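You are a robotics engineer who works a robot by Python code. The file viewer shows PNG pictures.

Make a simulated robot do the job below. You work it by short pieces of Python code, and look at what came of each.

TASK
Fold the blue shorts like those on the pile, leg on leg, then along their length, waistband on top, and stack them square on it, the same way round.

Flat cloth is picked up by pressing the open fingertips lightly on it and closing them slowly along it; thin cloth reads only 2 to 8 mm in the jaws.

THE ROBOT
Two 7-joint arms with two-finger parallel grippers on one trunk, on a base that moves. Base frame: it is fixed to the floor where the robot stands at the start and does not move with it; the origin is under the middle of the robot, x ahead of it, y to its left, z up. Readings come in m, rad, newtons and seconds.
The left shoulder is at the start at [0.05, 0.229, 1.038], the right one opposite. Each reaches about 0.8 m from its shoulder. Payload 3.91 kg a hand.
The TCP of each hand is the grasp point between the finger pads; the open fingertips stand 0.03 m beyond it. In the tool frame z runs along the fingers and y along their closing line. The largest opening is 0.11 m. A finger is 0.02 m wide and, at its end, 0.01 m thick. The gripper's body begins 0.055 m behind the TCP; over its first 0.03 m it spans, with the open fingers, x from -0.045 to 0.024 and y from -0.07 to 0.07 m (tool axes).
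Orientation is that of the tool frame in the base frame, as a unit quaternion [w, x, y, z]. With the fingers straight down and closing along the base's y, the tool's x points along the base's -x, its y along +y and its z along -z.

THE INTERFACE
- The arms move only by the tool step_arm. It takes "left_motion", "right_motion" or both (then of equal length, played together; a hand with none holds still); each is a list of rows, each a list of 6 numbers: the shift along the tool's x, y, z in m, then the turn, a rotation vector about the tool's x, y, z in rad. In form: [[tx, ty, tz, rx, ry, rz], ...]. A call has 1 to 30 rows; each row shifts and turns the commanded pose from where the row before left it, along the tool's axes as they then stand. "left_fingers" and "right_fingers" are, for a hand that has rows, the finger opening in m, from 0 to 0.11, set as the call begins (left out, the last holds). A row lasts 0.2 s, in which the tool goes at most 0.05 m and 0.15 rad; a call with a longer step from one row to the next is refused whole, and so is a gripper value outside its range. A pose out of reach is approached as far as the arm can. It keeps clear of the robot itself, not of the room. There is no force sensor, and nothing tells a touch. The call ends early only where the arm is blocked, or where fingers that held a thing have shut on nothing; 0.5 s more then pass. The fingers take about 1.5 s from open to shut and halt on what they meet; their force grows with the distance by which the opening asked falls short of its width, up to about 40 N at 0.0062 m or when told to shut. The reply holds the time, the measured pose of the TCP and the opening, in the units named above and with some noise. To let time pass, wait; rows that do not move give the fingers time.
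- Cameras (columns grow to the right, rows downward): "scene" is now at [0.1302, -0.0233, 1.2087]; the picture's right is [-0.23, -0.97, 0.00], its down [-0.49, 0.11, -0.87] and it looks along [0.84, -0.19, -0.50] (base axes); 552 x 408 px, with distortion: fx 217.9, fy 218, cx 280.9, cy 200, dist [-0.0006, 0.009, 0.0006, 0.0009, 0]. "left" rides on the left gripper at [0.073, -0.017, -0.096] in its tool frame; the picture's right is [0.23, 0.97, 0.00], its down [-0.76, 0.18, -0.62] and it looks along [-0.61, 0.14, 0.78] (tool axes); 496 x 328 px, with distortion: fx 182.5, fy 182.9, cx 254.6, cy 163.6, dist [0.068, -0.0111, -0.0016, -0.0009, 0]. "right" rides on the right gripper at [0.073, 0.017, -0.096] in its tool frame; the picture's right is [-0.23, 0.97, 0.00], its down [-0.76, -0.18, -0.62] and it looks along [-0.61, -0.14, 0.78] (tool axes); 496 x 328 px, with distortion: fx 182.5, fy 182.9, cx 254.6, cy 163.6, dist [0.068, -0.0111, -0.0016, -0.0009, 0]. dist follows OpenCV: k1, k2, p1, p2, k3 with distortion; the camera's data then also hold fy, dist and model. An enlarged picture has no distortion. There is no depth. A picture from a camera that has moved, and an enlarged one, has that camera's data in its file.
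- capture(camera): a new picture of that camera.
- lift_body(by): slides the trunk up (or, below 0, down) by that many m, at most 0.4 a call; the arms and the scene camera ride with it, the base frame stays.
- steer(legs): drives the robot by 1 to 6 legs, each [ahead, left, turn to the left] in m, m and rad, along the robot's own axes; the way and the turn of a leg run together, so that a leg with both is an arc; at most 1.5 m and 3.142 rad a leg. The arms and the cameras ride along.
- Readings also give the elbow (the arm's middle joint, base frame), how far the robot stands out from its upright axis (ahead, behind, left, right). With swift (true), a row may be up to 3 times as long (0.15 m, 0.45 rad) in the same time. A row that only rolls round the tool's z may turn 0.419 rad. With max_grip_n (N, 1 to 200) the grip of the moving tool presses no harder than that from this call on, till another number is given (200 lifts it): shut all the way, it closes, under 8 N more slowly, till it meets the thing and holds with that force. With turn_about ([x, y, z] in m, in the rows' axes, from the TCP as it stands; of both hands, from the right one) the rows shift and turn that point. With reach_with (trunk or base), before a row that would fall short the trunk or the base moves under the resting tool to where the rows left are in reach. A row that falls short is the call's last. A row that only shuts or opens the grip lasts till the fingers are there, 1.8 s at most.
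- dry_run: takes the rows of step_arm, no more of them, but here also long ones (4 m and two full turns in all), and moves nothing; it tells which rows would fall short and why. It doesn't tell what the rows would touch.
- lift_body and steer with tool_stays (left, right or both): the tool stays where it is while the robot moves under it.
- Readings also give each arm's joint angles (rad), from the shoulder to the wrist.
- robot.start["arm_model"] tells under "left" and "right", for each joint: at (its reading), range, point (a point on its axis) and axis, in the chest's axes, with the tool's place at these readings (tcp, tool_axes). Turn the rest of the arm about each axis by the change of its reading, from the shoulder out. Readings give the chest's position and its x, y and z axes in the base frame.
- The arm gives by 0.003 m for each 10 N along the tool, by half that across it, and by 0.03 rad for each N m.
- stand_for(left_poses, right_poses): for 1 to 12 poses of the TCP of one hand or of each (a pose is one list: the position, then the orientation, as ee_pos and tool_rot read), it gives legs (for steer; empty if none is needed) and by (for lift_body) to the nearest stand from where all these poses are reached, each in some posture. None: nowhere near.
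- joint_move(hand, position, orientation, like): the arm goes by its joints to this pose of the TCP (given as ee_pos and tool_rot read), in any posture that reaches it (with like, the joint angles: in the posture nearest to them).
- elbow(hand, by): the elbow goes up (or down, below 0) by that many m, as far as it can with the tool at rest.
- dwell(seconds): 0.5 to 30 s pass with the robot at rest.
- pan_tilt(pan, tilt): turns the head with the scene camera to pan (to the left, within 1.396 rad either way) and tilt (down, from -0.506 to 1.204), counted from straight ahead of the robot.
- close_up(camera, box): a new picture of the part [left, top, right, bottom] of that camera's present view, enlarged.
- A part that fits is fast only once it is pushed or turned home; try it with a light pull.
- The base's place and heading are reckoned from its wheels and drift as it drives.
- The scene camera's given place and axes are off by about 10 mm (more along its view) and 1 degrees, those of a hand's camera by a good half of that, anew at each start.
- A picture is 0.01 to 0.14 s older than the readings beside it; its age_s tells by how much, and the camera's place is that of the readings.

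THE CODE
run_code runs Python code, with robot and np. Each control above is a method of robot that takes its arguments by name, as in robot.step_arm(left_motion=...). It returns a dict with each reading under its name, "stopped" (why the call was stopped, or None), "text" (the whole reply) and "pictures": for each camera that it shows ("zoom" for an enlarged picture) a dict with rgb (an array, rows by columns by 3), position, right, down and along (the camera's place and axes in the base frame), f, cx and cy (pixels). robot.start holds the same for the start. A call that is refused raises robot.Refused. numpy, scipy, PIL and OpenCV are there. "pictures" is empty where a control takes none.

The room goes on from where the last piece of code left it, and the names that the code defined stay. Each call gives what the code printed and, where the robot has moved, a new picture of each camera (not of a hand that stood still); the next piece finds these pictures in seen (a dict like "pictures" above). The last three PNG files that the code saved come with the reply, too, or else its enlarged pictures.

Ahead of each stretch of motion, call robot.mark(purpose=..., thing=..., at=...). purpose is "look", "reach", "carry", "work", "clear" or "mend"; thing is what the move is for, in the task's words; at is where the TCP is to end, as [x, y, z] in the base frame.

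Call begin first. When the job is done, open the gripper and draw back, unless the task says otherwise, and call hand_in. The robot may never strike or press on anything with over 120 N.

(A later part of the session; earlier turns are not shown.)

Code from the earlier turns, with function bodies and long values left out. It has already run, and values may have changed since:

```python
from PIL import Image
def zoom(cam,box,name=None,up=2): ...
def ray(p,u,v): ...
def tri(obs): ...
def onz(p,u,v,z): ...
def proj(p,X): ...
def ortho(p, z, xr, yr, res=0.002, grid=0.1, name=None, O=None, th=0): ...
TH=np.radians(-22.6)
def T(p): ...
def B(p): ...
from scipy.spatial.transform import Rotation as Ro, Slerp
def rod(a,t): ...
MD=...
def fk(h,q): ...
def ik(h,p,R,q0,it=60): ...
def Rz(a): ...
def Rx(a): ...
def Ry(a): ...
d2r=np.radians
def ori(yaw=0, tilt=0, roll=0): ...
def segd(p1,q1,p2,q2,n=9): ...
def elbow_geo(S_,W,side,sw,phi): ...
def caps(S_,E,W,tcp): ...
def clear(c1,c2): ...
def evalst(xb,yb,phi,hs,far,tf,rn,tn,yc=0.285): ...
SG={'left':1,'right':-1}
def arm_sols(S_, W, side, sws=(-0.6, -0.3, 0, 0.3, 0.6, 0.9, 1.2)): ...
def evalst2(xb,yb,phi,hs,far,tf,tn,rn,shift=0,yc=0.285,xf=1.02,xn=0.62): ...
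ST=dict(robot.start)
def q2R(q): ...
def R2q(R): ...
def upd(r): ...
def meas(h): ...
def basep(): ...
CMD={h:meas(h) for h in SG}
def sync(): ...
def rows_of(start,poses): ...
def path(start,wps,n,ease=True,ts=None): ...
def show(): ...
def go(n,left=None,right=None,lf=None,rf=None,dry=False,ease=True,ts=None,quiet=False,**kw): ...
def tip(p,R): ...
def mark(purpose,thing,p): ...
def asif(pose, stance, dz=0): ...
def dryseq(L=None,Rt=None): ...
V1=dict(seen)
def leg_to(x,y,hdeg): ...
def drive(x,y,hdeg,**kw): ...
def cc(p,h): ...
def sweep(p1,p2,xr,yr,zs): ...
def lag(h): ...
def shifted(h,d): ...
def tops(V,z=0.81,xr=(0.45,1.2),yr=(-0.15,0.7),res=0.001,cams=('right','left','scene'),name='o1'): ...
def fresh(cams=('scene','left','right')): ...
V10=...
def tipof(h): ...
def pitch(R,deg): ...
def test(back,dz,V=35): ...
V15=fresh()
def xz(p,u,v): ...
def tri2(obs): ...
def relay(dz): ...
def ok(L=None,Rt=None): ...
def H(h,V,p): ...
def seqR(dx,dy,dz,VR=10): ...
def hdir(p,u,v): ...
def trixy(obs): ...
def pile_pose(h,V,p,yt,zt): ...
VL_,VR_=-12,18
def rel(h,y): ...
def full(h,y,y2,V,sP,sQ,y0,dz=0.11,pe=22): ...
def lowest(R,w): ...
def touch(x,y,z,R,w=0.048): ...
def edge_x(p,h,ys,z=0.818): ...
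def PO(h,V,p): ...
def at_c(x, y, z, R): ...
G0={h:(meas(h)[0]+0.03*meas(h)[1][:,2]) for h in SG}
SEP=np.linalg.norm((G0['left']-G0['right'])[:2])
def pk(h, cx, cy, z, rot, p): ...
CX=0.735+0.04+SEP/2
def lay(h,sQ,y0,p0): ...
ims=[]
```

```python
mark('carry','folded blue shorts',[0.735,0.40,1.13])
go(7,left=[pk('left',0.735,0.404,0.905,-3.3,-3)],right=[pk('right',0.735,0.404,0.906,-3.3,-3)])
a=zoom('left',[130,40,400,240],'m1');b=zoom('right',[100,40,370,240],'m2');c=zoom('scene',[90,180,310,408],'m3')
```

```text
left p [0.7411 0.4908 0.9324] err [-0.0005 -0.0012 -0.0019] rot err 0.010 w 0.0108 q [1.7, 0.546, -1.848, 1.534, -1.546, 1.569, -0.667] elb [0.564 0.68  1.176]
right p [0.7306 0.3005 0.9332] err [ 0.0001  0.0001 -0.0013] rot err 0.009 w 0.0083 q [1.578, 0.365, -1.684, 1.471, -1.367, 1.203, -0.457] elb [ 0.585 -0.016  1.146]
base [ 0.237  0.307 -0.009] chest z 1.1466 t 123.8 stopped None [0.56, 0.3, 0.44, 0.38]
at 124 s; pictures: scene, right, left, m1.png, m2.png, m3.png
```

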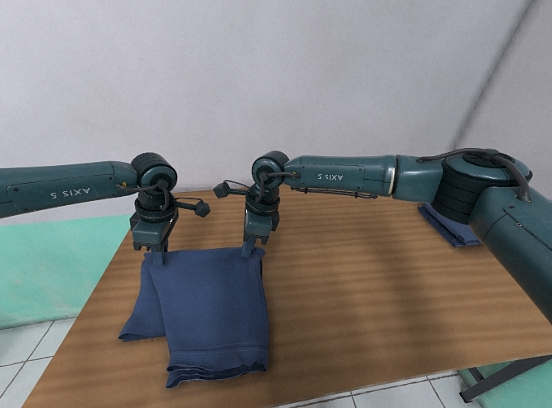

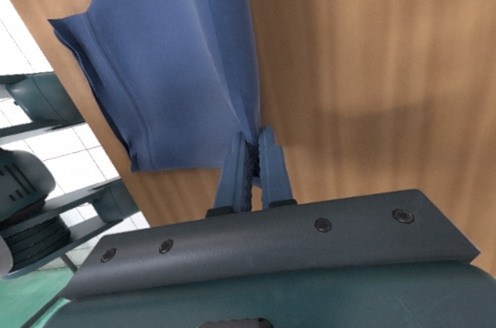

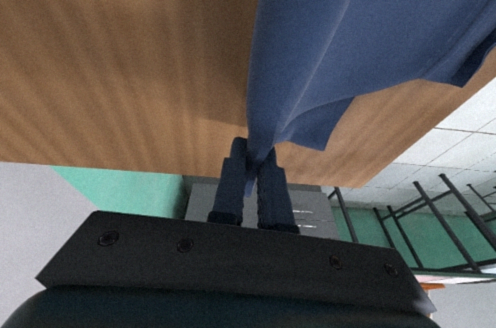

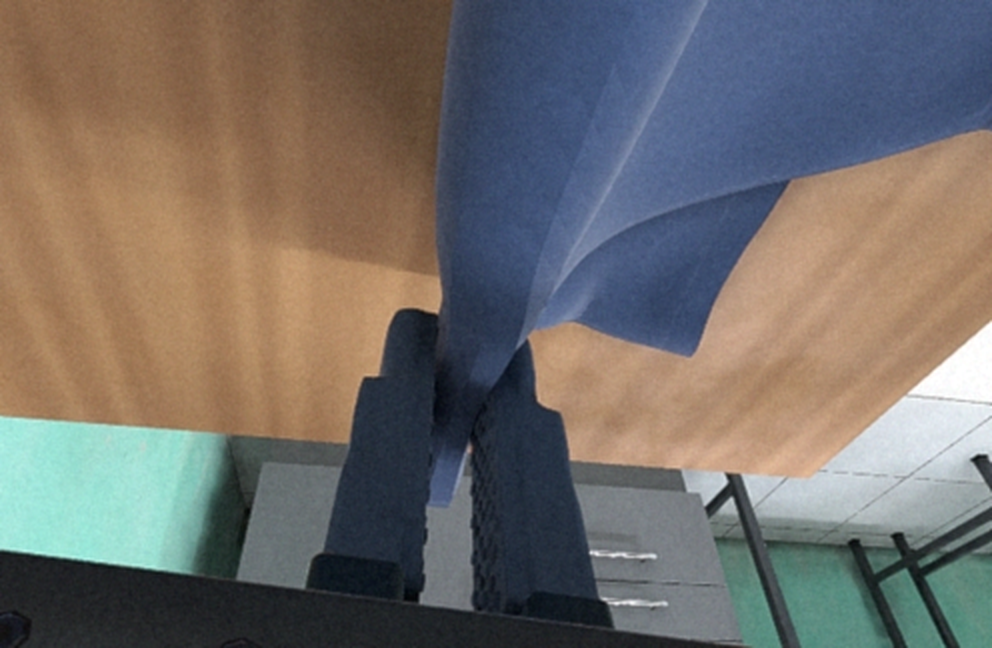

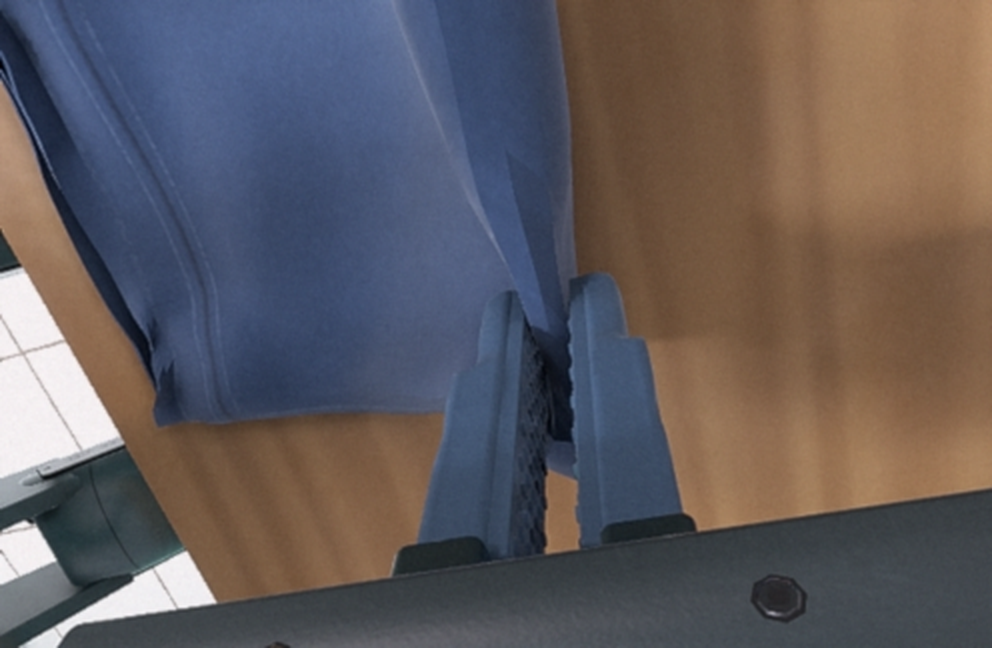

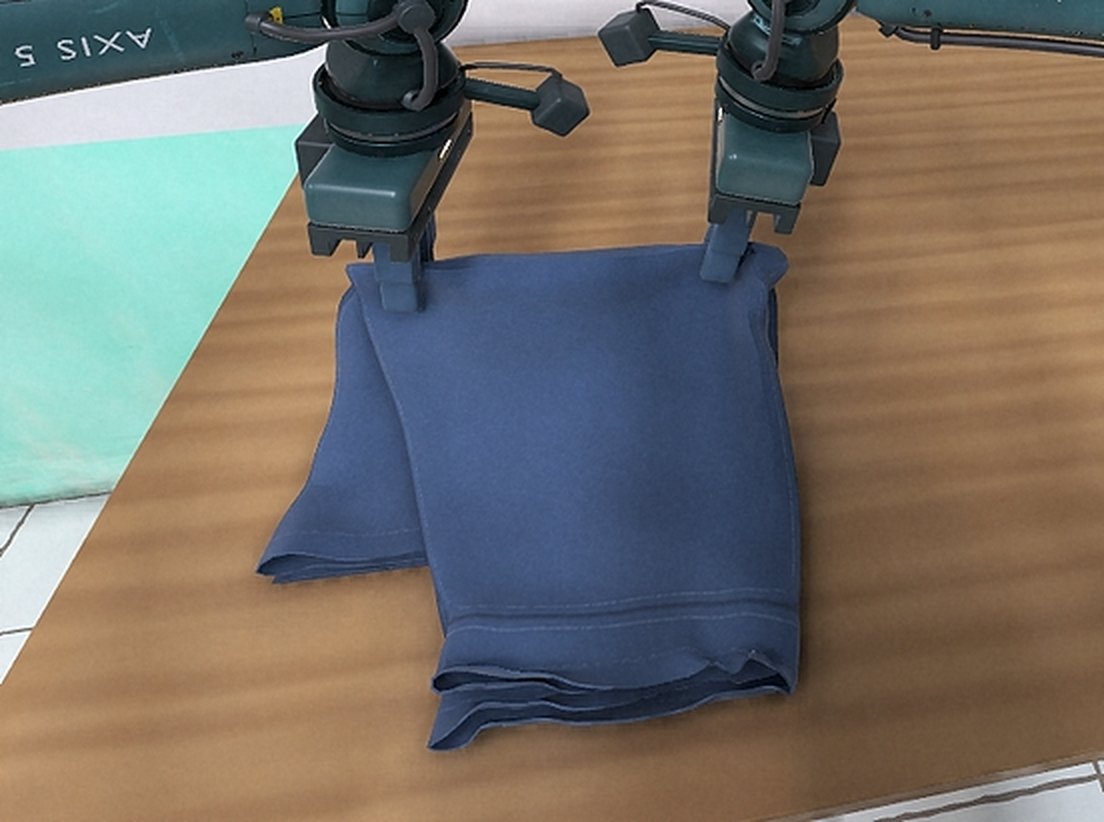

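```python
Lw=[pk('left',0.745,0.404,1.11,-3.3,0)];Rw=[pk('right',0.745,0.404,1.111,-3.3,0)]
r=go(12,left=Lw,right=Rw,dry=True)
if 'every row' in r['text']:
    mark('carry','folded blue shorts',[0.72,-0.27,1.14])
    go(12,left=Lw,right=Rw)
    c=zoom('scene',[60,100,330,330],'m3')
    if min(ST['left_gripper_width'],ST['right_gripper_width'])>0.005:
        r=drive(0.315,0.06,-50)
```

```text
left max step 0.021 0.005
right max step 0.021 0.005
every row is in reach
left p [0.7494 0.4894 1.1365] err [-0.0007 -0.0027 -0.0028] rot err 0.008 w 0.0106 q [2.1, 0.482, -1.827, 1.375, -1.272, 1.817, -0.801] elb [0.538 0.661 1.285]
right p [0.7406 0.3006 1.1381] err [ 0.0015  0.0001 -0.0014] rot err 0.013 w 0.0083 q [1.897, 0.309, -1.51, 1.304, -1.154, 1.529, -0.475] elb [0.573 0.002 1.245]
base [ 0.237  0.307 -0.009] chest z 1.1469 t 126.9 stopped None [0.57, 0.3, 0.43, 0.37]
t: 133.6
left_ee_pos: [0.8234, -0.2218, 1.1371]
left_tool_rot: [0.103, -0.311, 0.944, 0.033]
left_gripper_width: 0.0106
left_joint angles: [2.1, 0.482, -1.827, 1.374, -1.272, 1.817, -0.803]
left_elbow: [0.82, 0.051, 1.2849]
right_ee_pos: [0.6729, -0.3367, 1.1377]
right_tool_rot: [-0.054, 0.936, 0.315, 0.147]
right_gripper_width: 0.0083
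right_joint angles: [1.895, 0.309, -1.51, 1.304, -1.154, 1.527, -0.475]
right_elbow: [0.336, -0.3999, 1.244]
trunk travel left (down, up): [-0.367, 0.136]
robot x, y, heading: [0.3555, 0.0549, -0.874]
stands out: [0.57, 0.3, 0.43, 0.37]
chest position: [0.3562, 0.0521, 1.1468]
chest axes: [[0.6398, -0.7686, -0.0002], [0.7686, 0.6398, 0.0], [0.0002, -0.0001, 1.0]]
head pan, tilt: [-0.148, 0.62]
stopped in leg 1: the robot was blocked (the scanner: something stands in the base's way); the commanded pose is now the measured one
left p [0.8454 0.1117 1.1371] err [0. 0. 0.] rot err 0.000 w 0.0106 q [2.1, 0.482, -1.827, 1.374, -1.272, 1.817, -0.803] elb [0.737 0.362 1.285]
right p [ 0.7506 -0.0523  1.1377] err [0. 0. 0.] rot err 0.000 w 0.0083 q [1.895, 0.309, -1.51, 1.304, -1.154, 1.527, -0.475] elb [ 0.464 -0.24   1.244]
base [ 0.307  0.187 -0.48 ] chest z 1.1468 t 133.6 stopped stopped in leg 1: the robot was blocked (the scanner: something stands in the base's way); the commanded pose is now the measured one [0.57, 0.3, 0.43, 0.37]
at 134 s; pictures: scene, right, left, m3.png
```

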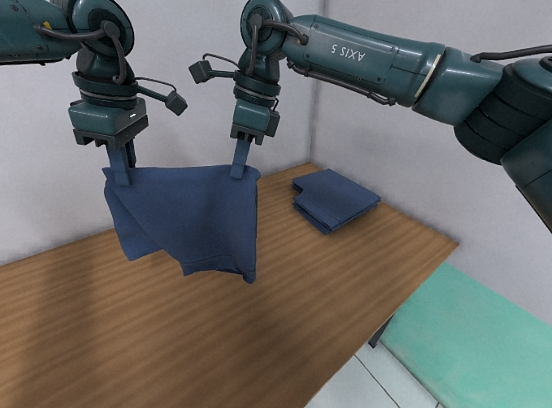

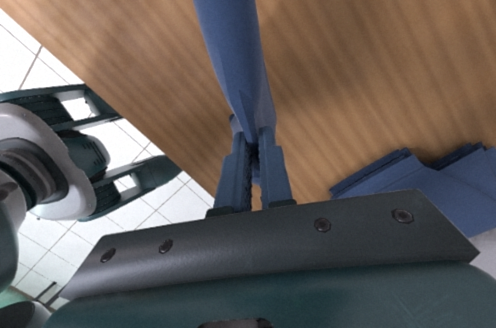

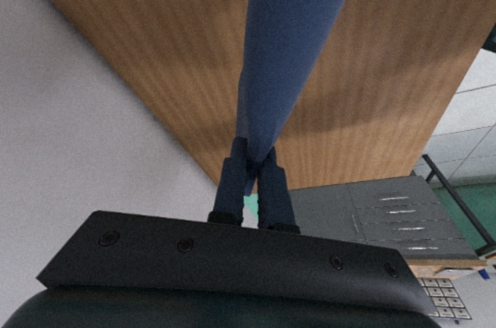

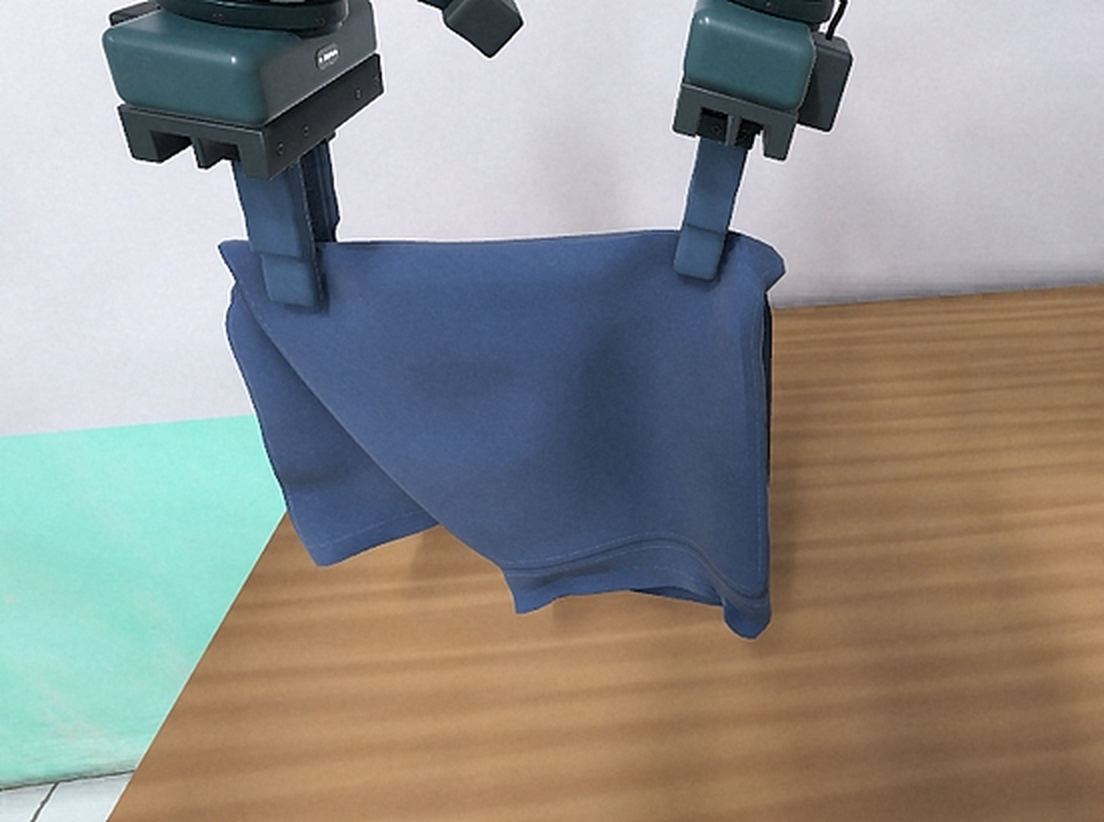

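```python
V27=fresh()
a=zoom('right',[0,50,230,290],'m1')
Image.fromarray(np.hstack([ortho(cc(V27['right'],'right'),z,(0.05,0.65),(-0.15,0.5),0.0012,th=TH) for z in(0.72,0.80)])).save('o1.png')
b=zoom('scene',[330,215,520,400],'m2')
```

```text
at 134 s; pictures: m1.png, o1.png, m2.png
```

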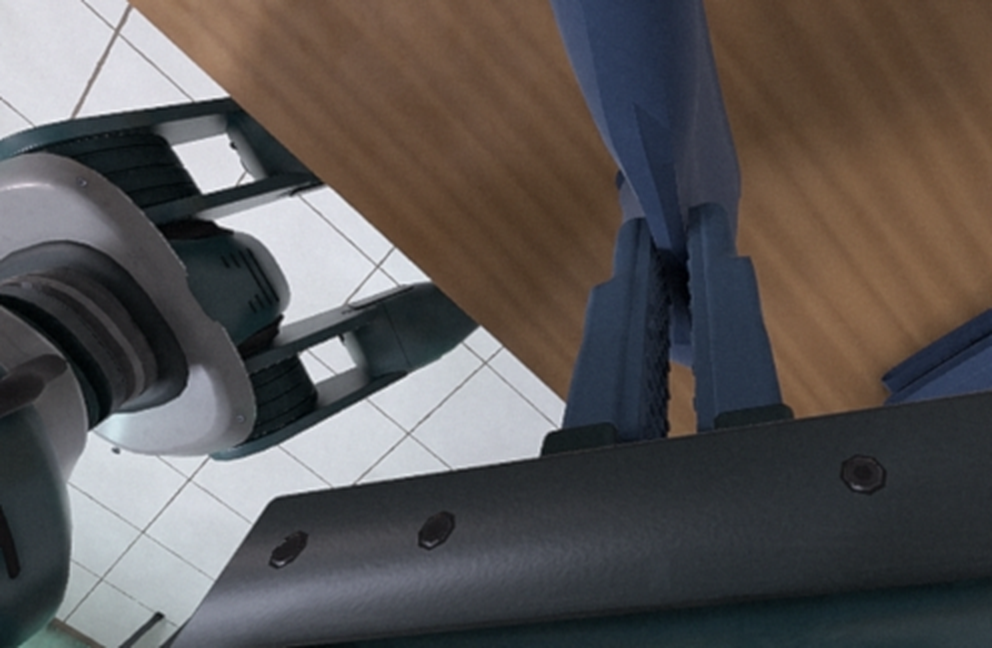

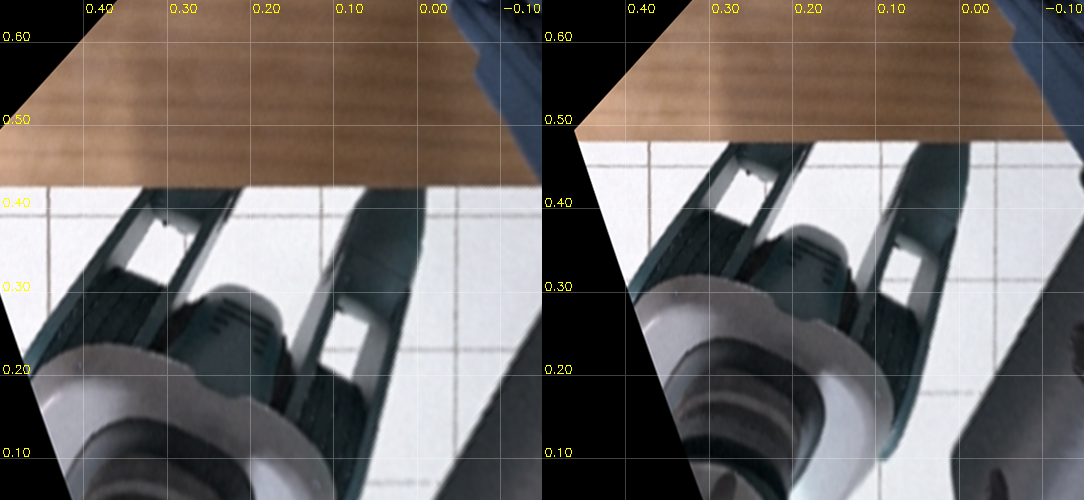

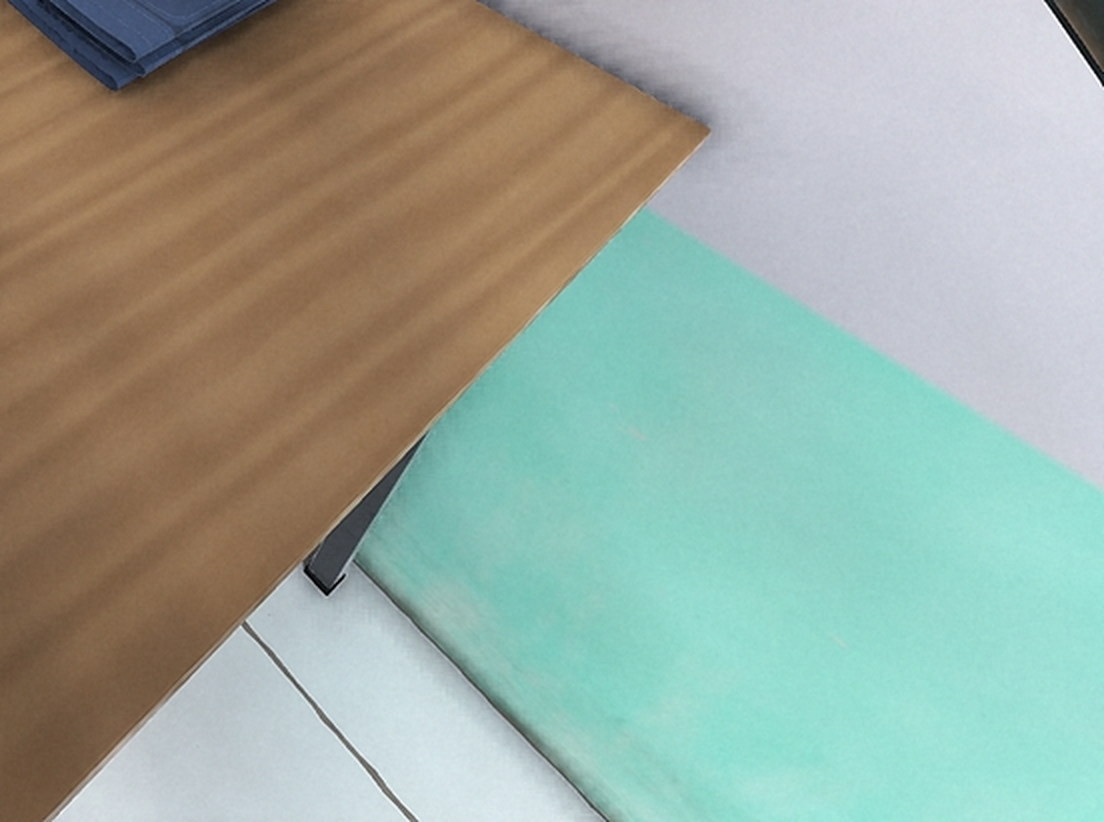

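```python
show()
print({k:(v if k!='pictures' else None) for k,v in ST.items() if k!='text'})
print(ST.get('text'))
```

```text
left p [0.8454 0.1117 1.1371] err [0. 0. 0.] rot err 0.000 w 0.0106 q [2.1, 0.482, -1.827, 1.374, -1.272, 1.817, -0.803] elb [0.737 0.362 1.285]
right p [ 0.7506 -0.0523  1.1377] err [0. 0. 0.] rot err 0.000 w 0.0083 q [1.895, 0.309, -1.51, 1.304, -1.154, 1.527, -0.475] elb [ 0.464 -0.24   1.244]
base [ 0.307  0.187 -0.48 ] chest z 1.1468 t 133.6 stopped stopped in leg 1: the robot was blocked (the scanner: something stands in the base's way); the commanded pose is now the measured one [0.57, 0.3, 0.43, 0.37]
{'stopped': "stopped in leg 1: the robot was blocked (the scanner: something stands in the base's way); the commanded pose is now the measured one", 't': 133.6, 'left_ee_pos': [0.8234, -0.2218, 1.1371], 'left_tool_rot': [0.103, -0.311, 0.944, 0.033], 'left_gripper_width': 0.0106, 'left_joint angles': [2.1, 0.482, -1.827, 1.374, -1.272, 1.817, -0.803], 'left_elbow': [0.82, 0.051, 1.2849], 'right_ee_pos': [0.6729, -0.3367, 1.1377], 'right_tool_rot': [-0.054, 0.936, 0.315, 0.147], 'right_gripper_width': 0.0083, 'right_joint angles': [1.895, 0.309, -1.51, 1.304, -1.154, 1.527, -0.475], 'right_elbow': [0.336, -0.3999, 1.244], 'trunk travel left (down, up)': [-0.367, 0.136], 'robot x, y, heading': [0.3555, 0.0549, -0.874], 'stands out': [0.57, 0.3, 0.43, 0.37], 'chest position': [0.3562, 0.0521, 1.1468], 'chest axes': [[0.6398, -0.7686, -0.0002], [0.7686, 0.6398, 0.0], [0.0002, -0.0001, 1.0]], 'head pan, tilt': [-0.148, 0.62], 'pictures': None, 'arm_model': {'left': {'at': [2.14675, 0.60825, -1.38893, 1.62281, -1.0294, 2.01306, -1.95425], 'range': [[-1.15192, 2.96706], [-0.40143, 2.56563], [-2.56563, 2.56563], [0.03491, 2.51327], [-2.86234, 2.86234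], [-2.00713, 2.00713], [-3.00197, 3.00197]], 'point': [[0.05, 0.1646, 0.0], [0.05, 0.229, 0.0], [0.114, 0.2821, 0.0416], [0.2708, 0.39, 0.1477], [0.3173, 0.3203, 0.1988], [0.3859, 0.1499, 0.2873], [0.3864, 0.1497, 0.2323]], 'axis': [[0.0, -1.0, 0.0], [-0.5446, 0.0, 0.8387], [-0.6883, -0.5714, -0.447], [0.6224, -0.1485, -0.7685], [-0.3365, 0.8357, -0.434], [0.9263, 0.3766, 0.0069], [-0.0089, 0.0037, 1.0]], 'slides': [False, False, False, False, False, False, False], 'tcp': [0.3876, 0.1492, 0.0973], 'tool_axes': [[-1.0, -0.0027, -0.0089], [-0.0027, 1.0, -0.0037], [0.0089, -0.0037, -1.0]]}, 'right': {'at': [2.15688, 0.76917, -1.28125, 1.92789, -0.87005, 2.00835, -1.75929], 'range': [[-1.15192, 2.96706], [-0.40143, 2.56563], [-2.56563, 2.56563], [0.03491, 2.51327], [-2.86234, 2.86234], [-2.00713, 2.00713], [-3.00197, 3.00197]], 'point': [[0.05, -0.1646, 0.0], [0.05, -0.229, 0.0], [0.1057, -0.2937, 0.037], [0.2435, -0.4308, 0.1353], [0.2732, -0.3538, 0.1882], [0.3064, -0.1726, 0.2758], [0.3067, -0.1723, 0.2208]], 'axis': [[0.0, -1.0, 0.0], [0.5531, 0.0, -0.8331], [0.5986, -0.6955, 0.3974], [-0.6955, -0.2051, 0.6886], [0.1631, 0.8883, 0.4293], [-0.9833, 0.1819, -0.0027], [0.0038, 0.0057, -1.0]], 'slides': [False, False, False, False, False, False, False], 'tcp': [0.3072, -0.1715, 0.0858], 'tool_axes': [[-1.0, -0.0056, -0.0038], [-0.0056, 1.0, 0.0057], [0.0038, 0.0057, -1.0]]}}, "left joints allow a turn about the tool's z of": [2.094, -4.014], "right joints allow a turn about the tool's z of": [4.014, -2.443], 'stopped in leg 1': "the robot was blocked (the scanner: something stands in the base's way); the commanded pose is now the measured one"}
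t: 0.0
left_ee_pos: [0.3876, 0.1492, 1.1357]
left_tool_rot: [0.004, -0.002, 1.0, -0.002]
left_gripper_width: 0.11
left_joint angles: [2.147, 0.607, -1.389, 1.623, -1.03, 2.012, -1.955]
left_elbow: [0.2709, 0.39, 1.186]
right_ee_pos: [0.3071, -0.1714, 1.1244]
right_tool_rot: [0.002, -0.003, 1.0, 0.003]
right_gripper_width: 0.11
right_joint angles: [2.157, 0.77, -1.281, 1.929, -0.871, 2.009, -1.759]
right_elbow: [0.244, -0.4311, 1.1739]
trunk travel left (down, up): [-0.258, 0.245]
robot x, y, heading: [0.0001, -0.0028, -0.002]
stands out: [0.43, 0.3, 0.46, 0.5]
chest position: [-0.0001, 0.0, 1.0383]
chest axes: [[1.0, 0.0, 0.0], [0.0, 1.0, 0.0], [0.0, 0.0, 1.0]]
head pan, tilt: [-0.227, 0.525]
at 134 s; pictures: none, as the robot has not moved
```

```python
from PIL import Image
P=fresh()
for c in P: Image.fromarray(P[c]['rgb']).resize((P[c]['rgb'].shape[1]*2,P[c]['rgb'].shape[0]*2),Image.LANCZOS).save(f'f_{c}.png')
```

```text
at 134 s; pictures: f_scene.png, f_left.png, f_right.png
```

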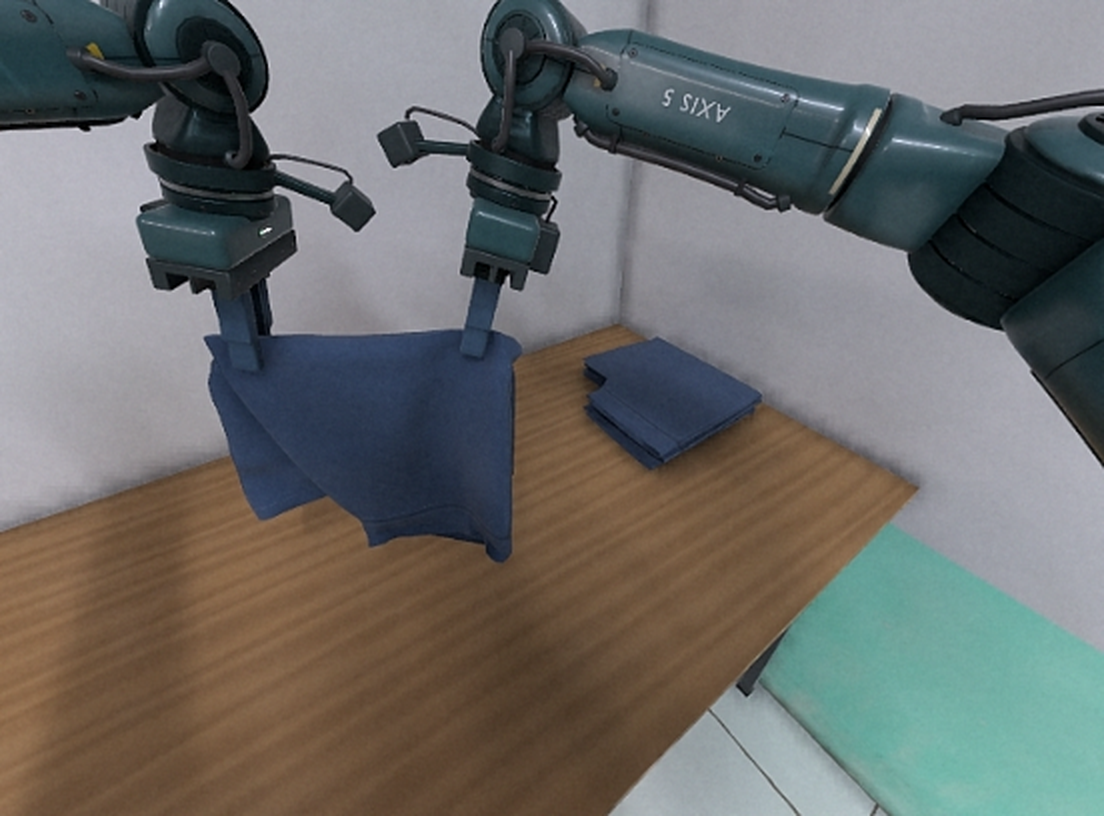

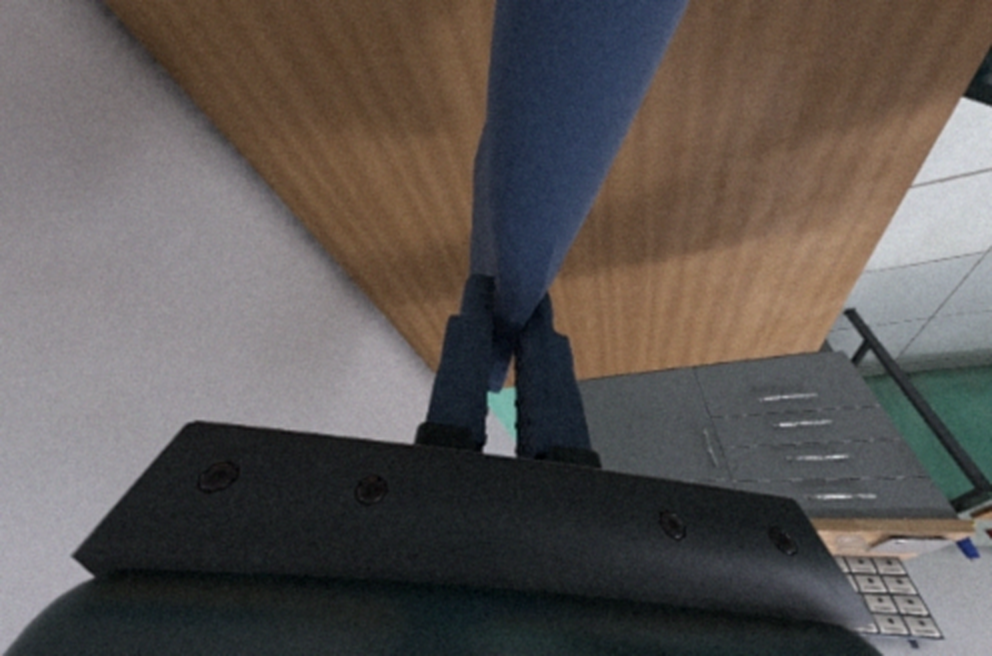

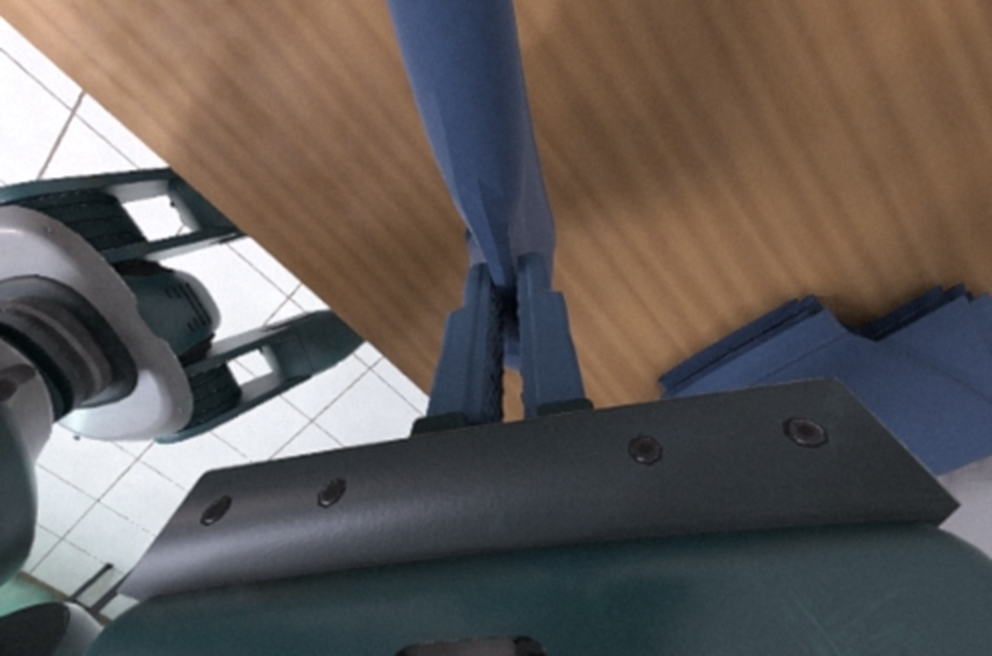

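```python
p=zoom('right',[0,40,230,328],'lb',up=2)
print(p['rgb'].shape,T(p['position']))
tops(P,0.8055,(0.0,0.8),(-0.3,0.6),0.0012,cams=('right',),name='o1')
tops(P,0.45,(-0.1,0.9),(-0.4,0.7),0.0015,cams=('right',),name='o2')
```

```text
(324, 496, 3) [ 0.78574441 -0.02734166  1.2518    ]
at 134 s; pictures: lb.png, o1.png, o2.png
```

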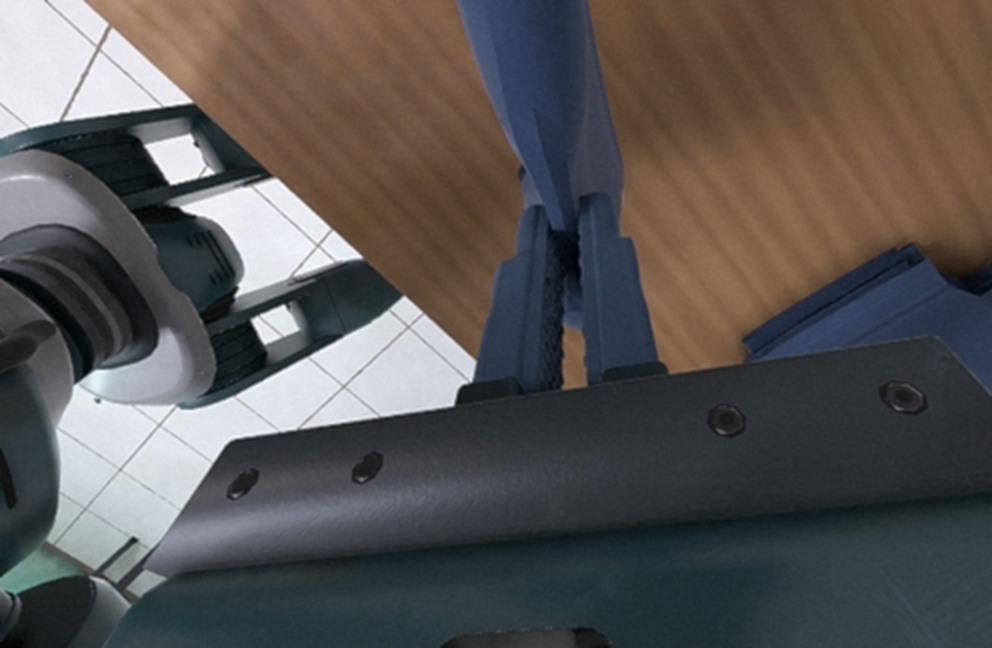

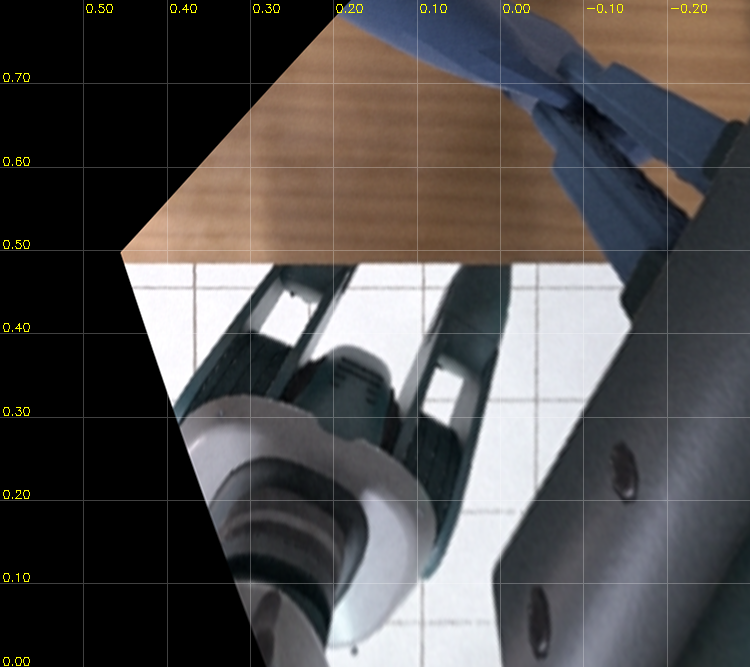

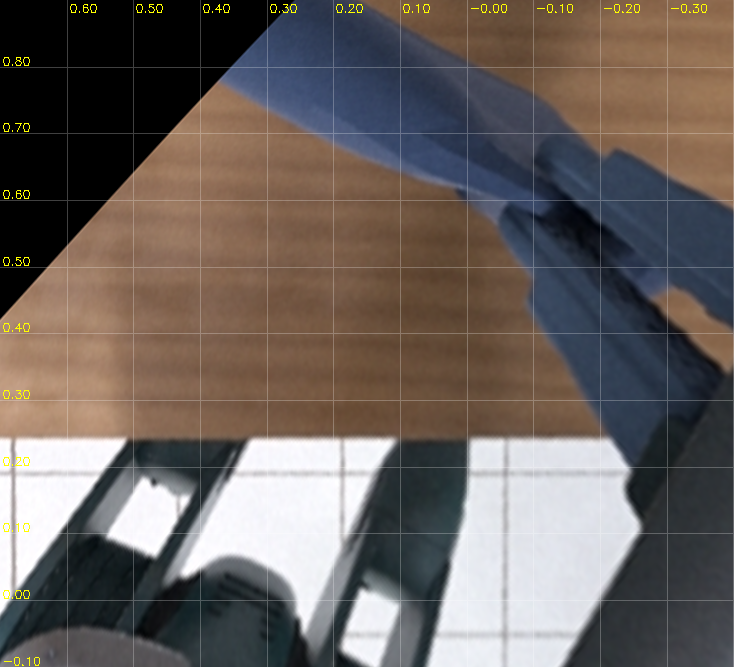

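```python
for h in ('left','right'):
    p,R=pk(h,CX,-0.525,0.868,-90,20);print(h,p.round(3),'z',R[:,2].round(2),'wrist',(p-0.19*R[:,2]).round(3))
    p,R=CMD[h];print(h,p.round(3),'z',R[:,2].round(2),'wrist',(p-0.19*R[:,2]).round(3))
def dist(st,cz,y,z,pp):
    o=[]
    for h in ('left','right'):
        S=np.array([st[0],st[1],cz])+Rz(d2r(st[2]))@[0.05,SG[h]*0.229,0]
        p,R=pk(h,CX,y,z,-90,pp);o.append(np.linalg.norm(p-0.19*R[:,2]-S))
    return np.round(o,3)
for x in (0.25,0.28,0.30):
  for hd in (-30,-40,-50,-60):
    print(x,hd,[(y,tuple(dist((x,y,hd),1.04,-0.525,0.868,20))) for y in (-0.14,-0.2,-0.26)])
```

```text
left [ 0.958 -0.515  0.896] z [ 0.21 -0.33 -0.92] wrist [ 0.918 -0.451  1.07 ]
left [0.845 0.112 1.137] z [ 0.11  0.18 -0.98] wrist [0.824 0.077 1.323]
right [ 0.766 -0.515  0.895] z [ 0.31 -0.33 -0.89] wrist [ 0.707 -0.453  1.065]
right [ 0.751 -0.052  1.138] z [ 0.15  0.27 -0.95] wrist [ 0.722 -0.104  1.318]
0.25 -30 [(-0.14, (np.float64(0.704), np.float64(0.536))), (-0.2, (np.float64(0.665), np.float64(0.53))), (-0.26, (np.float64(0.628), np.float64(0.53)))]
0.25 -40 [(-0.14, (np.float64(0.664), np.float64(0.576))), (-0.2, (np.float64(0.624), np.float64(0.568))), (-0.26, (np.float64(0.588), np.float64(0.567)))]
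0.25 -50 [(-0.14, (np.float64(0.624), np.float64(0.614))), (-0.2, (np.float64(0.586), np.float64(0.605))), (-0.26, (np.float64(0.551), np.float64(0.601)))]
0.25 -60 [(-0.14, (np.float64(0.588), np.float64(0.65))), (-0.2, (np.float64(0.55), np.float64(0.638))), (-0.26, (np.float64(0.517), np.float64(0.632)))]
0.28 -30 [(-0.14, (np.float64(0.683), np.float64(0.507))), (-0.2, (np.float64(0.642), np.float64(0.5))), (-0.26, (np.float64(0.604), np.float64(0.5)))]
0.28 -40 [(-0.14, (np.float64(0.642), np.float64(0.547))), (-0.2, (np.float64(0.601), np.float64(0.538))), (-0.26, (np.float64(0.564), np.float64(0.537)))]
0.28 -50 [(-0.14, (np.float64(0.602), np.float64(0.585))), (-0.2, (np.float64(0.562), np.float64(0.575))), (-0.26, (np.float64(0.526), np.float64(0.571)))]
0.28 -60 [(-0.14, (np.float64(0.565), np.float64(0.621))), (-0.2, (np.float64(0.526), np.float64(0.608))), (-0.26, (np.float64(0.492), np.float64(0.602)))]
0.3 -30 [(-0.14, (np.float64(0.669), np.float64(0.487))), (-0.2, (np.float64(0.627), np.float64(0.48))), (-0.26, (np.float64(0.588), np.float64(0.48)))]
0.3 -40 [(-0.14, (np.float64(0.628), np.float64(0.527))), (-0.2, (np.float64(0.586), np.float64(0.519))), (-0.26, (np.float64(0.548), np.float64(0.517)))]
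0.3 -50 [(-0.14, (np.float64(0.588), np.float64(0.566))), (-0.2, (np.float64(0.547), np.float64(0.555))), (-0.26, (np.float64(0.51), np.float64(0.551)))]
0.3 -60 [(-0.14, (np.float64(0.551), np.float64(0.601))), (-0.2, (np.float64(0.511), np.float64(0.589))), (-0.26, (np.float64(0.475), np.float64(0.582)))]
at 134 s; pictures: none, as the robot has not moved
```

```python
for h in ('left','right'):
    q=np.array(ST[h+'_joint angles']);x,R,pts,ax=fk(h,q);b=basep()
    print(h,(np.array([b[0],b[1],ST['chest position'][2]])+Rz(b[2])@x).round(3),(np.array([b[0],b[1],ST['chest position'][2]])+Rz(b[2])@pts[3]).round(3))
```

```text
left [0.844 0.115 1.137] [0.735 0.366 1.286]
right [ 0.749 -0.049  1.137] [ 0.464 -0.237  1.244]
at 134 s; pictures: none, as the robot has not moved
```

```python
def iksw(h,p,R,sw,q0):
    S_=np.array([0.05,SG[h]*0.229,0]);W=p-0.19*R[:,2]
    E=elbow_geo(S_,W,SG[h],sw,0)
    if E is None:return None,None
    u=(W-S_)/np.linalg.norm(W-S_);n=np.cross(u,E-S_);n/=np.linalg.norm(n)
    q=np.array(q0,float)
    for k in range(30):
        x,Rq,pts,axs=fk(h,q)
        e=np.r_[p-x,0.3*Ro.from_matrix(R@Rq.T).as_rotvec(),n@(E-pts[3])]
        if np.linalg.norm(e)<5e-4:break
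        Je=np.cross(axs,pts[3]-pts)@n;Je[3:]=0
        J=np.r_[np.cross(axs,x-pts).T,0.3*axs.T,Je[None]]
        dq=J.T@np.linalg.solve(J@J.T+1e-5*np.eye(7),e);q=q+dq*min(1,0.4/max(np.abs(dq).max(),1e-9))
    else: return None,None
    return q,pts[3]
def evalpose(h,pose,st,cz,sws=(-0.3,0,0.3,0.6,0.9,1.2)):
    O=np.array([st[0],st[1],cz]);Rb=Rz(d2r(st[2]));p=Rb.T@(pose[0]-O);R=Rb.T@pose[1];o=[]
    for sw in sws:
        q,E=iksw(h,p,R,sw,ST[h+'_joint angles'])
        if q is None:continue
        mg=np.minimum(q-MD[h]['rng'][:,0],MD[h]['rng'][:,1]-q)
        o.append((sw,mg.min(),int(mg.argmin())+1,(O+Rb@E)[1]))
    return o
def evalstance(st,cz,W):
    res=[]
    for y,z,pp in W:
        for h in ('left','right'):
            o=[a for a in evalpose(h,pk(h,CX,y,z,-90,pp),st,cz) if a[3]>-0.535]
            if not o:return None
            res.append(max(o,key=lambda a:a[1]))
    return res
import time;t0=time.time()
W=[(-0.29,1.105,0),(-0.525,0.868,15)]
for cz,xs in((1.147,(0.27,0.285)),(1.04,(0.30,0.32))):
  for x in xs:
    for hd in (-35,-40,-45,-50):
      for y in (-0.15,-0.18,-0.21,-0.24):
        r=evalstance((x,y,hd),cz,W)
        if r and min(a[1] for a in r)>-0.08:print(cz,x,y,hd,' '.join('%.1f/%.2f/j%d/%.2f'%a for a in r),dist((x,y,hd),cz,*W[0]),dist((x,y,hd),cz,*W[1]))
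print(time.time()-t0)
```

```text
1.04 0.3 -0.24 -35 0.3/0.23/j6/-0.08 0.6/-0.08/j2/-0.44 0.0/0.60/j4/-0.22 1.2/0.09/j3/-0.53 [0.566 0.592] [0.592 0.499]
1.04 0.32 -0.21 -35 0.6/0.27/j3/-0.07 0.6/0.09/j2/-0.46 0.0/0.51/j2/-0.22 1.2/0.06/j3/-0.52 [0.563 0.567] [0.598 0.48 ]
1.04 0.32 -0.24 -35 0.3/0.24/j6/-0.07 0.6/0.01/j2/-0.46 0.0/0.67/j2/-0.20 1.2/0.10/j3/-0.53 [0.551 0.575] [0.577 0.479]
1.04 0.32 -0.18 -40 0.6/0.22/j3/-0.06 0.6/0.05/j2/-0.43 -0.3/0.50/j4/-0.22 0.9/0.28/j3/-0.53 [0.559 0.575] [0.599 0.504]
1.04 0.32 -0.21 -40 0.3/0.23/j6/-0.06 0.6/-0.02/j2/-0.43 0.0/0.70/j6/-0.20 1.2/0.10/j3/-0.51 [0.546 0.581] [0.578 0.5  ]
1.04 0.32 -0.15 -45 0.3/0.21/j6/-0.05 0.6/-0.01/j2/-0.39 -0.3/0.47/j4/-0.21 0.6/0.36/j2/-0.53 [0.557 0.585] [0.601 0.529]
1.04 0.32 -0.18 -45 0.3/0.23/j6/-0.05 0.6/-0.07/j2/-0.40 0.0/0.70/j6/-0.20 0.9/0.23/j2/-0.52 [0.543 0.589] [0.579 0.523]
1.2507247924804688
at 134 s; pictures: none, as the robot has not moved
```

```python
def pv(h,cx,cy,z,rot,p,dv=(0,0)):
    Rr_=Rz(d2r(rot));V=VL_-dv[0] if h=='left' else VR_+dv[1]
    return tip(np.array([cx,cy,z])+Rr_@[0,SG[h]*SEP/2,0],Rr_@H(h,V,p))
def ev2(st,cz,W,dv):
    out=[]
    for h in ('left','right'):
        best=None
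        tab=[{a[0]:a for a in evalpose(h,pv(h,CX,y,z,-90,pp,dv),st,cz,sws=(0,0.3,0.6))} for y,z,pp in W]
        for sw in (0,0.3,0.6):
            if all(sw in t for t in tab):
                mg=min(t[sw][1] for t in tab);ey=min(t[sw][3] for t in tab)
                j=min((t[sw] for t in tab),key=lambda a:a[1])[2]
                sc=min(mg,(ey+0.545)*5)
                if best is None or sc>best[0]:best=(sc,sw,mg,j,ey)
        if best is None:return None
        D=max(np.linalg.norm((lambda p,R:p-0.19*R[:,2])(*pv(h,CX,y,z,-90,pp,dv))-(np.array([st[0],st[1],cz])+Rz(d2r(st[2]))@[0.05,SG[h]*0.229,0])) for y,z,pp in W)
        out.append(best+(D,))
    return out
t0=time.time()
for dv in((6,8),(10,14)):
 for p0 in(0,-15):
  W=[(-0.29,1.105,p0),(-0.525,0.868,22)]
  L=[]
  for x in (0.27,0.28):
    for hd in (-35,-40,-45,-50):
      for y in (-0.12,-0.14,-0.16,-0.18,-0.20):
        r=ev2((x,y,hd),1.147,W,dv)
        if r:L.append((min(r[0][0],r[1][0],(0.605-r[0][5])*10,(0.605-r[1][5])*10),x,y,hd,r))
  L.sort(key=lambda a:-a[0]);print(dv,p0)
  for a in L[:4]:print('  %.2f'%a[0],a[1:4],[np.round(b[1:],3).tolist() for b in a[4]])
print(time.time()-t0)
```

```text
(6, 8) 0
  0.03 (0.28, -0.16, -45) [[0.3, 0.467, 3.0, -0.197, 0.594], [0.6, 0.03, 2.0, -0.522, 0.552]]
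  0.00 (0.27, -0.16, -45) [[0.3, 0.459, 4.0, -0.207, 0.601], [0.3, 0.004, 2.0, -0.53, 0.561]]
  0.00 (0.28, -0.12, -50) [[0.3, 0.428, 4.0, -0.201, 0.603], [0.3, 0.001, 2.0, -0.484, 0.569]]
  -0.01 (0.28, -0.18, -45) [[0.3, 0.418, 3.0, -0.19, 0.581], [0.6, -0.012, 2.0, -0.535, 0.555]]
(6, 8) -15
  0.11 (0.28, -0.16, -45) [[0.3, 0.237, 6.0, -0.197, 0.594], [0.6, 0.129, 2.0, -0.522, 0.546]]
  0.06 (0.28, -0.14, -50) [[0.3, 0.228, 6.0, -0.19, 0.589], [0.3, 0.059, 2.0, -0.5, 0.564]]
  0.06 (0.27, -0.18, -45) [[0.3, 0.252, 6.0, -0.197, 0.588], [0.6, 0.058, 2.0, -0.527, 0.557]]
  0.05 (0.28, -0.18, -45) [[0.3, 0.245, 6.0, -0.19, 0.581], [0.6, 0.094, 2.0, -0.535, 0.547]]
(10, 14) 0
  0.08 (0.28, -0.12, -50) [[0.3, 0.435, 3.0, -0.192, 0.596], [0.3, 0.082, 2.0, -0.503, 0.553]]
  0.07 (0.27, -0.16, -45) [[0.3, 0.465, 3.0, -0.197, 0.593], [0.6, 0.066, 2.0, -0.53, 0.539]]
  0.04 (0.28, -0.14, -45) [[0.3, 0.471, 4.0, -0.199, 0.601], [0.6, 0.137, 2.0, -0.524, 0.529]]
  0.04 (0.28, -0.14, -50) [[0.3, 0.38, 3.0, -0.184, 0.581], [0.3, 0.043, 2.0, -0.519, 0.548]]
(10, 14) -15
  0.13 (0.28, -0.14, -50) [[0.3, 0.254, 6.0, -0.184, 0.581], [0.3, 0.135, 2.0, -0.519, 0.548]]
  0.10 (0.27, -0.14, -50) [[0.3, 0.264, 6.0, -0.191, 0.588], [0.3, 0.099, 2.0, -0.51, 0.557]]
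  0.09 (0.28, -0.12, -50) [[0.3, 0.248, 6.0, -0.192, 0.596], [0.3, 0.167, 2.0, -0.503, 0.553]]
  0.08 (0.28, -0.16, -50) [[0.3, 0.261, 6.0, -0.18, 0.567], [0.6, 0.084, 2.0, -0.517, 0.544]]
1.6709225177764893
at 134 s; pictures: none, as the robot has not moved
```

```python
S1=(0.28,-0.07,-27.5);S2=(0.268,-0.155,-46);DV=(10,12)
def ride(pose,a,b):
    Rr_=Rz(d2r(b[2]-a[2]));return Rr_@(pose[0]-[a[0],a[1],0])+[b[0],b[1],0],Rr_@pose[1]
for h in ('left','right'):
    print(h,[np.round(a,2).tolist() for a in evalpose(h,CMD[h],S1,1.147)])
    print(' after ride',ride(CMD[h],S1,S2)[0].round(3))
WL=[(-0.285,1.112,-15),(-0.355,1.015,-8),(-0.45,0.915,8),(-0.525,0.868,22),(-0.55,0.868,24),(-0.50,0.96,24)]
def seq(h): return [asif(CMD[h],S1)]+[asif(pv(h,CX,y,z,-90,p,DV),S2) for y,z,p in WL]
dryseq(seq('left'),seq('right'))
for y,z,p in WL:
    print(y,[np.round(a,2).tolist() for a in evalpose('right',pv('right',CX,y,z,-90,p,DV),S2,1.147,sws=(0,0.3,0.6,0.9))],[np.round(a[1:3],2).tolist() for a in evalpose('left',pv('left',CX,y,z,-90,p,DV),S2,1.147,sws=(0,0.3,0.6))])
```

```text
left [[-0.3, -0.15, 6.0, 0.3], [0.0, 0.08, 6.0, 0.31], [0.3, 0.04, 3.0, 0.3], [0.6, -0.29, 3.0, 0.27], [0.9, -0.52, 3.0, 0.23], [1.2, -0.72, 3.0, 0.18]]
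 after ride [ 0.862 -0.162  1.137]
right [[-0.3, -0.01, 2.0, -0.3], [0.0, 0.04, 2.0, -0.31], [0.3, 0.06, 2.0, -0.31], [0.6, 0.04, 2.0, -0.29], [0.9, 0.0, 2.0, -0.28], [1.2, -0.06, 2.0, -0.25]]
 after ride [ 0.72  -0.287  1.138]
every row is in reach
-0.285 [[0.0, 0.11, 2.0, -0.48], [0.3, 0.13, 2.0, -0.47], [0.6, 0.11, 2.0, -0.45], [0.9, 0.06, 2.0, -0.43]] [[0.11, 6.0], [0.27, 6.0], [0.2, 3.0]]
-0.355 [[0.0, 0.24, 2.0, -0.52], [0.3, 0.23, 2.0, -0.51], [0.6, 0.19, 2.0, -0.49], [0.9, 0.11, 2.0, -0.46]] [[0.33, 6.0], [0.48, 6.0], [0.28, 3.0]]
-0.45 [[0.0, 0.3, 2.0, -0.54], [0.3, 0.28, 2.0, -0.53], [0.6, 0.21, 2.0, -0.51], [0.9, 0.12, 2.0, -0.48]] [[0.74, 6.0], [0.66, 3.0], [0.34, 3.0]]
-0.525 [[0.0, 0.32, 2.0, -0.54], [0.3, 0.29, 2.0, -0.53], [0.6, 0.22, 2.0, -0.52], [0.9, 0.12, 2.0, -0.49]] [[0.57, 4.0], [0.57, 4.0], [0.37, 3.0]]
-0.55 [[0.0, 0.34, 2.0, -0.54], [0.3, 0.31, 2.0, -0.54], [0.6, 0.24, 2.0, -0.52], [0.9, 0.14, 2.0, -0.5]] []
-0.5 [[0.0, 0.31, 2.0, -0.54], [0.3, 0.28, 2.0, -0.53], [0.6, 0.23, 2.0, -0.51], [0.9, 0.14, 2.0, -0.48]] [[0.88, 4.0], [0.66, 3.0], [0.33, 3.0]]
at 134 s; pictures: scene
```

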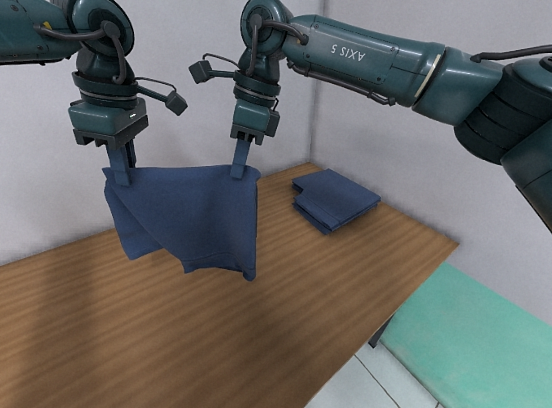

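```python
mark('carry','blue shorts',(0.87,-0.52,0.89))
r=drive(*S1,tool_stays='both')
```

```text
left p [0.8461 0.1143 1.137 ] err [0. 0. 0.] rot err 0.000 w 0.0106 q [2.258, 1.192, -1.866, 1.71, -1.487, 1.969, -1.173] elb [0.657 0.309 1.226]
right p [ 0.7513 -0.0494  1.1371] err [0. 0. 0.] rot err 0.000 w 0.0083 q [1.965, -0.356, -1.482, 0.904, -1.168, 1.449, -0.215] elb [ 0.51  -0.304  1.257]
base [ 0.285 -0.072 -0.485] chest z 1.1463 t 140.1 stopped None [0.47, 0.3, 0.58, 0.3]
at 140 s; pictures: scene
```

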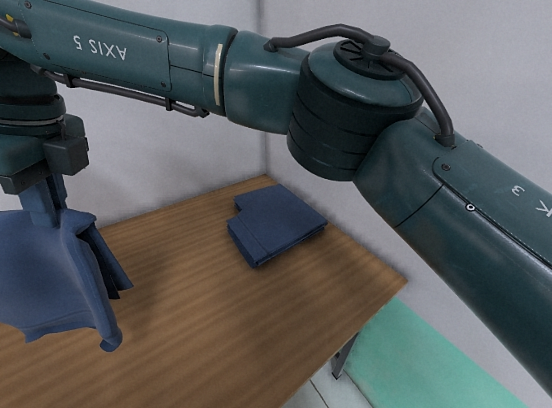

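```python
P0=P;P=fresh()
zoom('scene',[205,160,345,280],'pz',up=2)
zoom('scene',[0,190,160,370],'hz',up=2)
Image.fromarray(P['right']['rgb']).resize((992,656),Image.LANCZOS).save('f_right.png')
x,e=tri([(P0['scene'],250,281),(P['scene'],108,351)]);print(T(x),e)
```

```text
[ 6.81976957e-01 -2.10627587e-05  8.90900000e-01] [0.0007, 0.0007]
at 141 s; pictures: pz.png, hz.png, f_right.png
```

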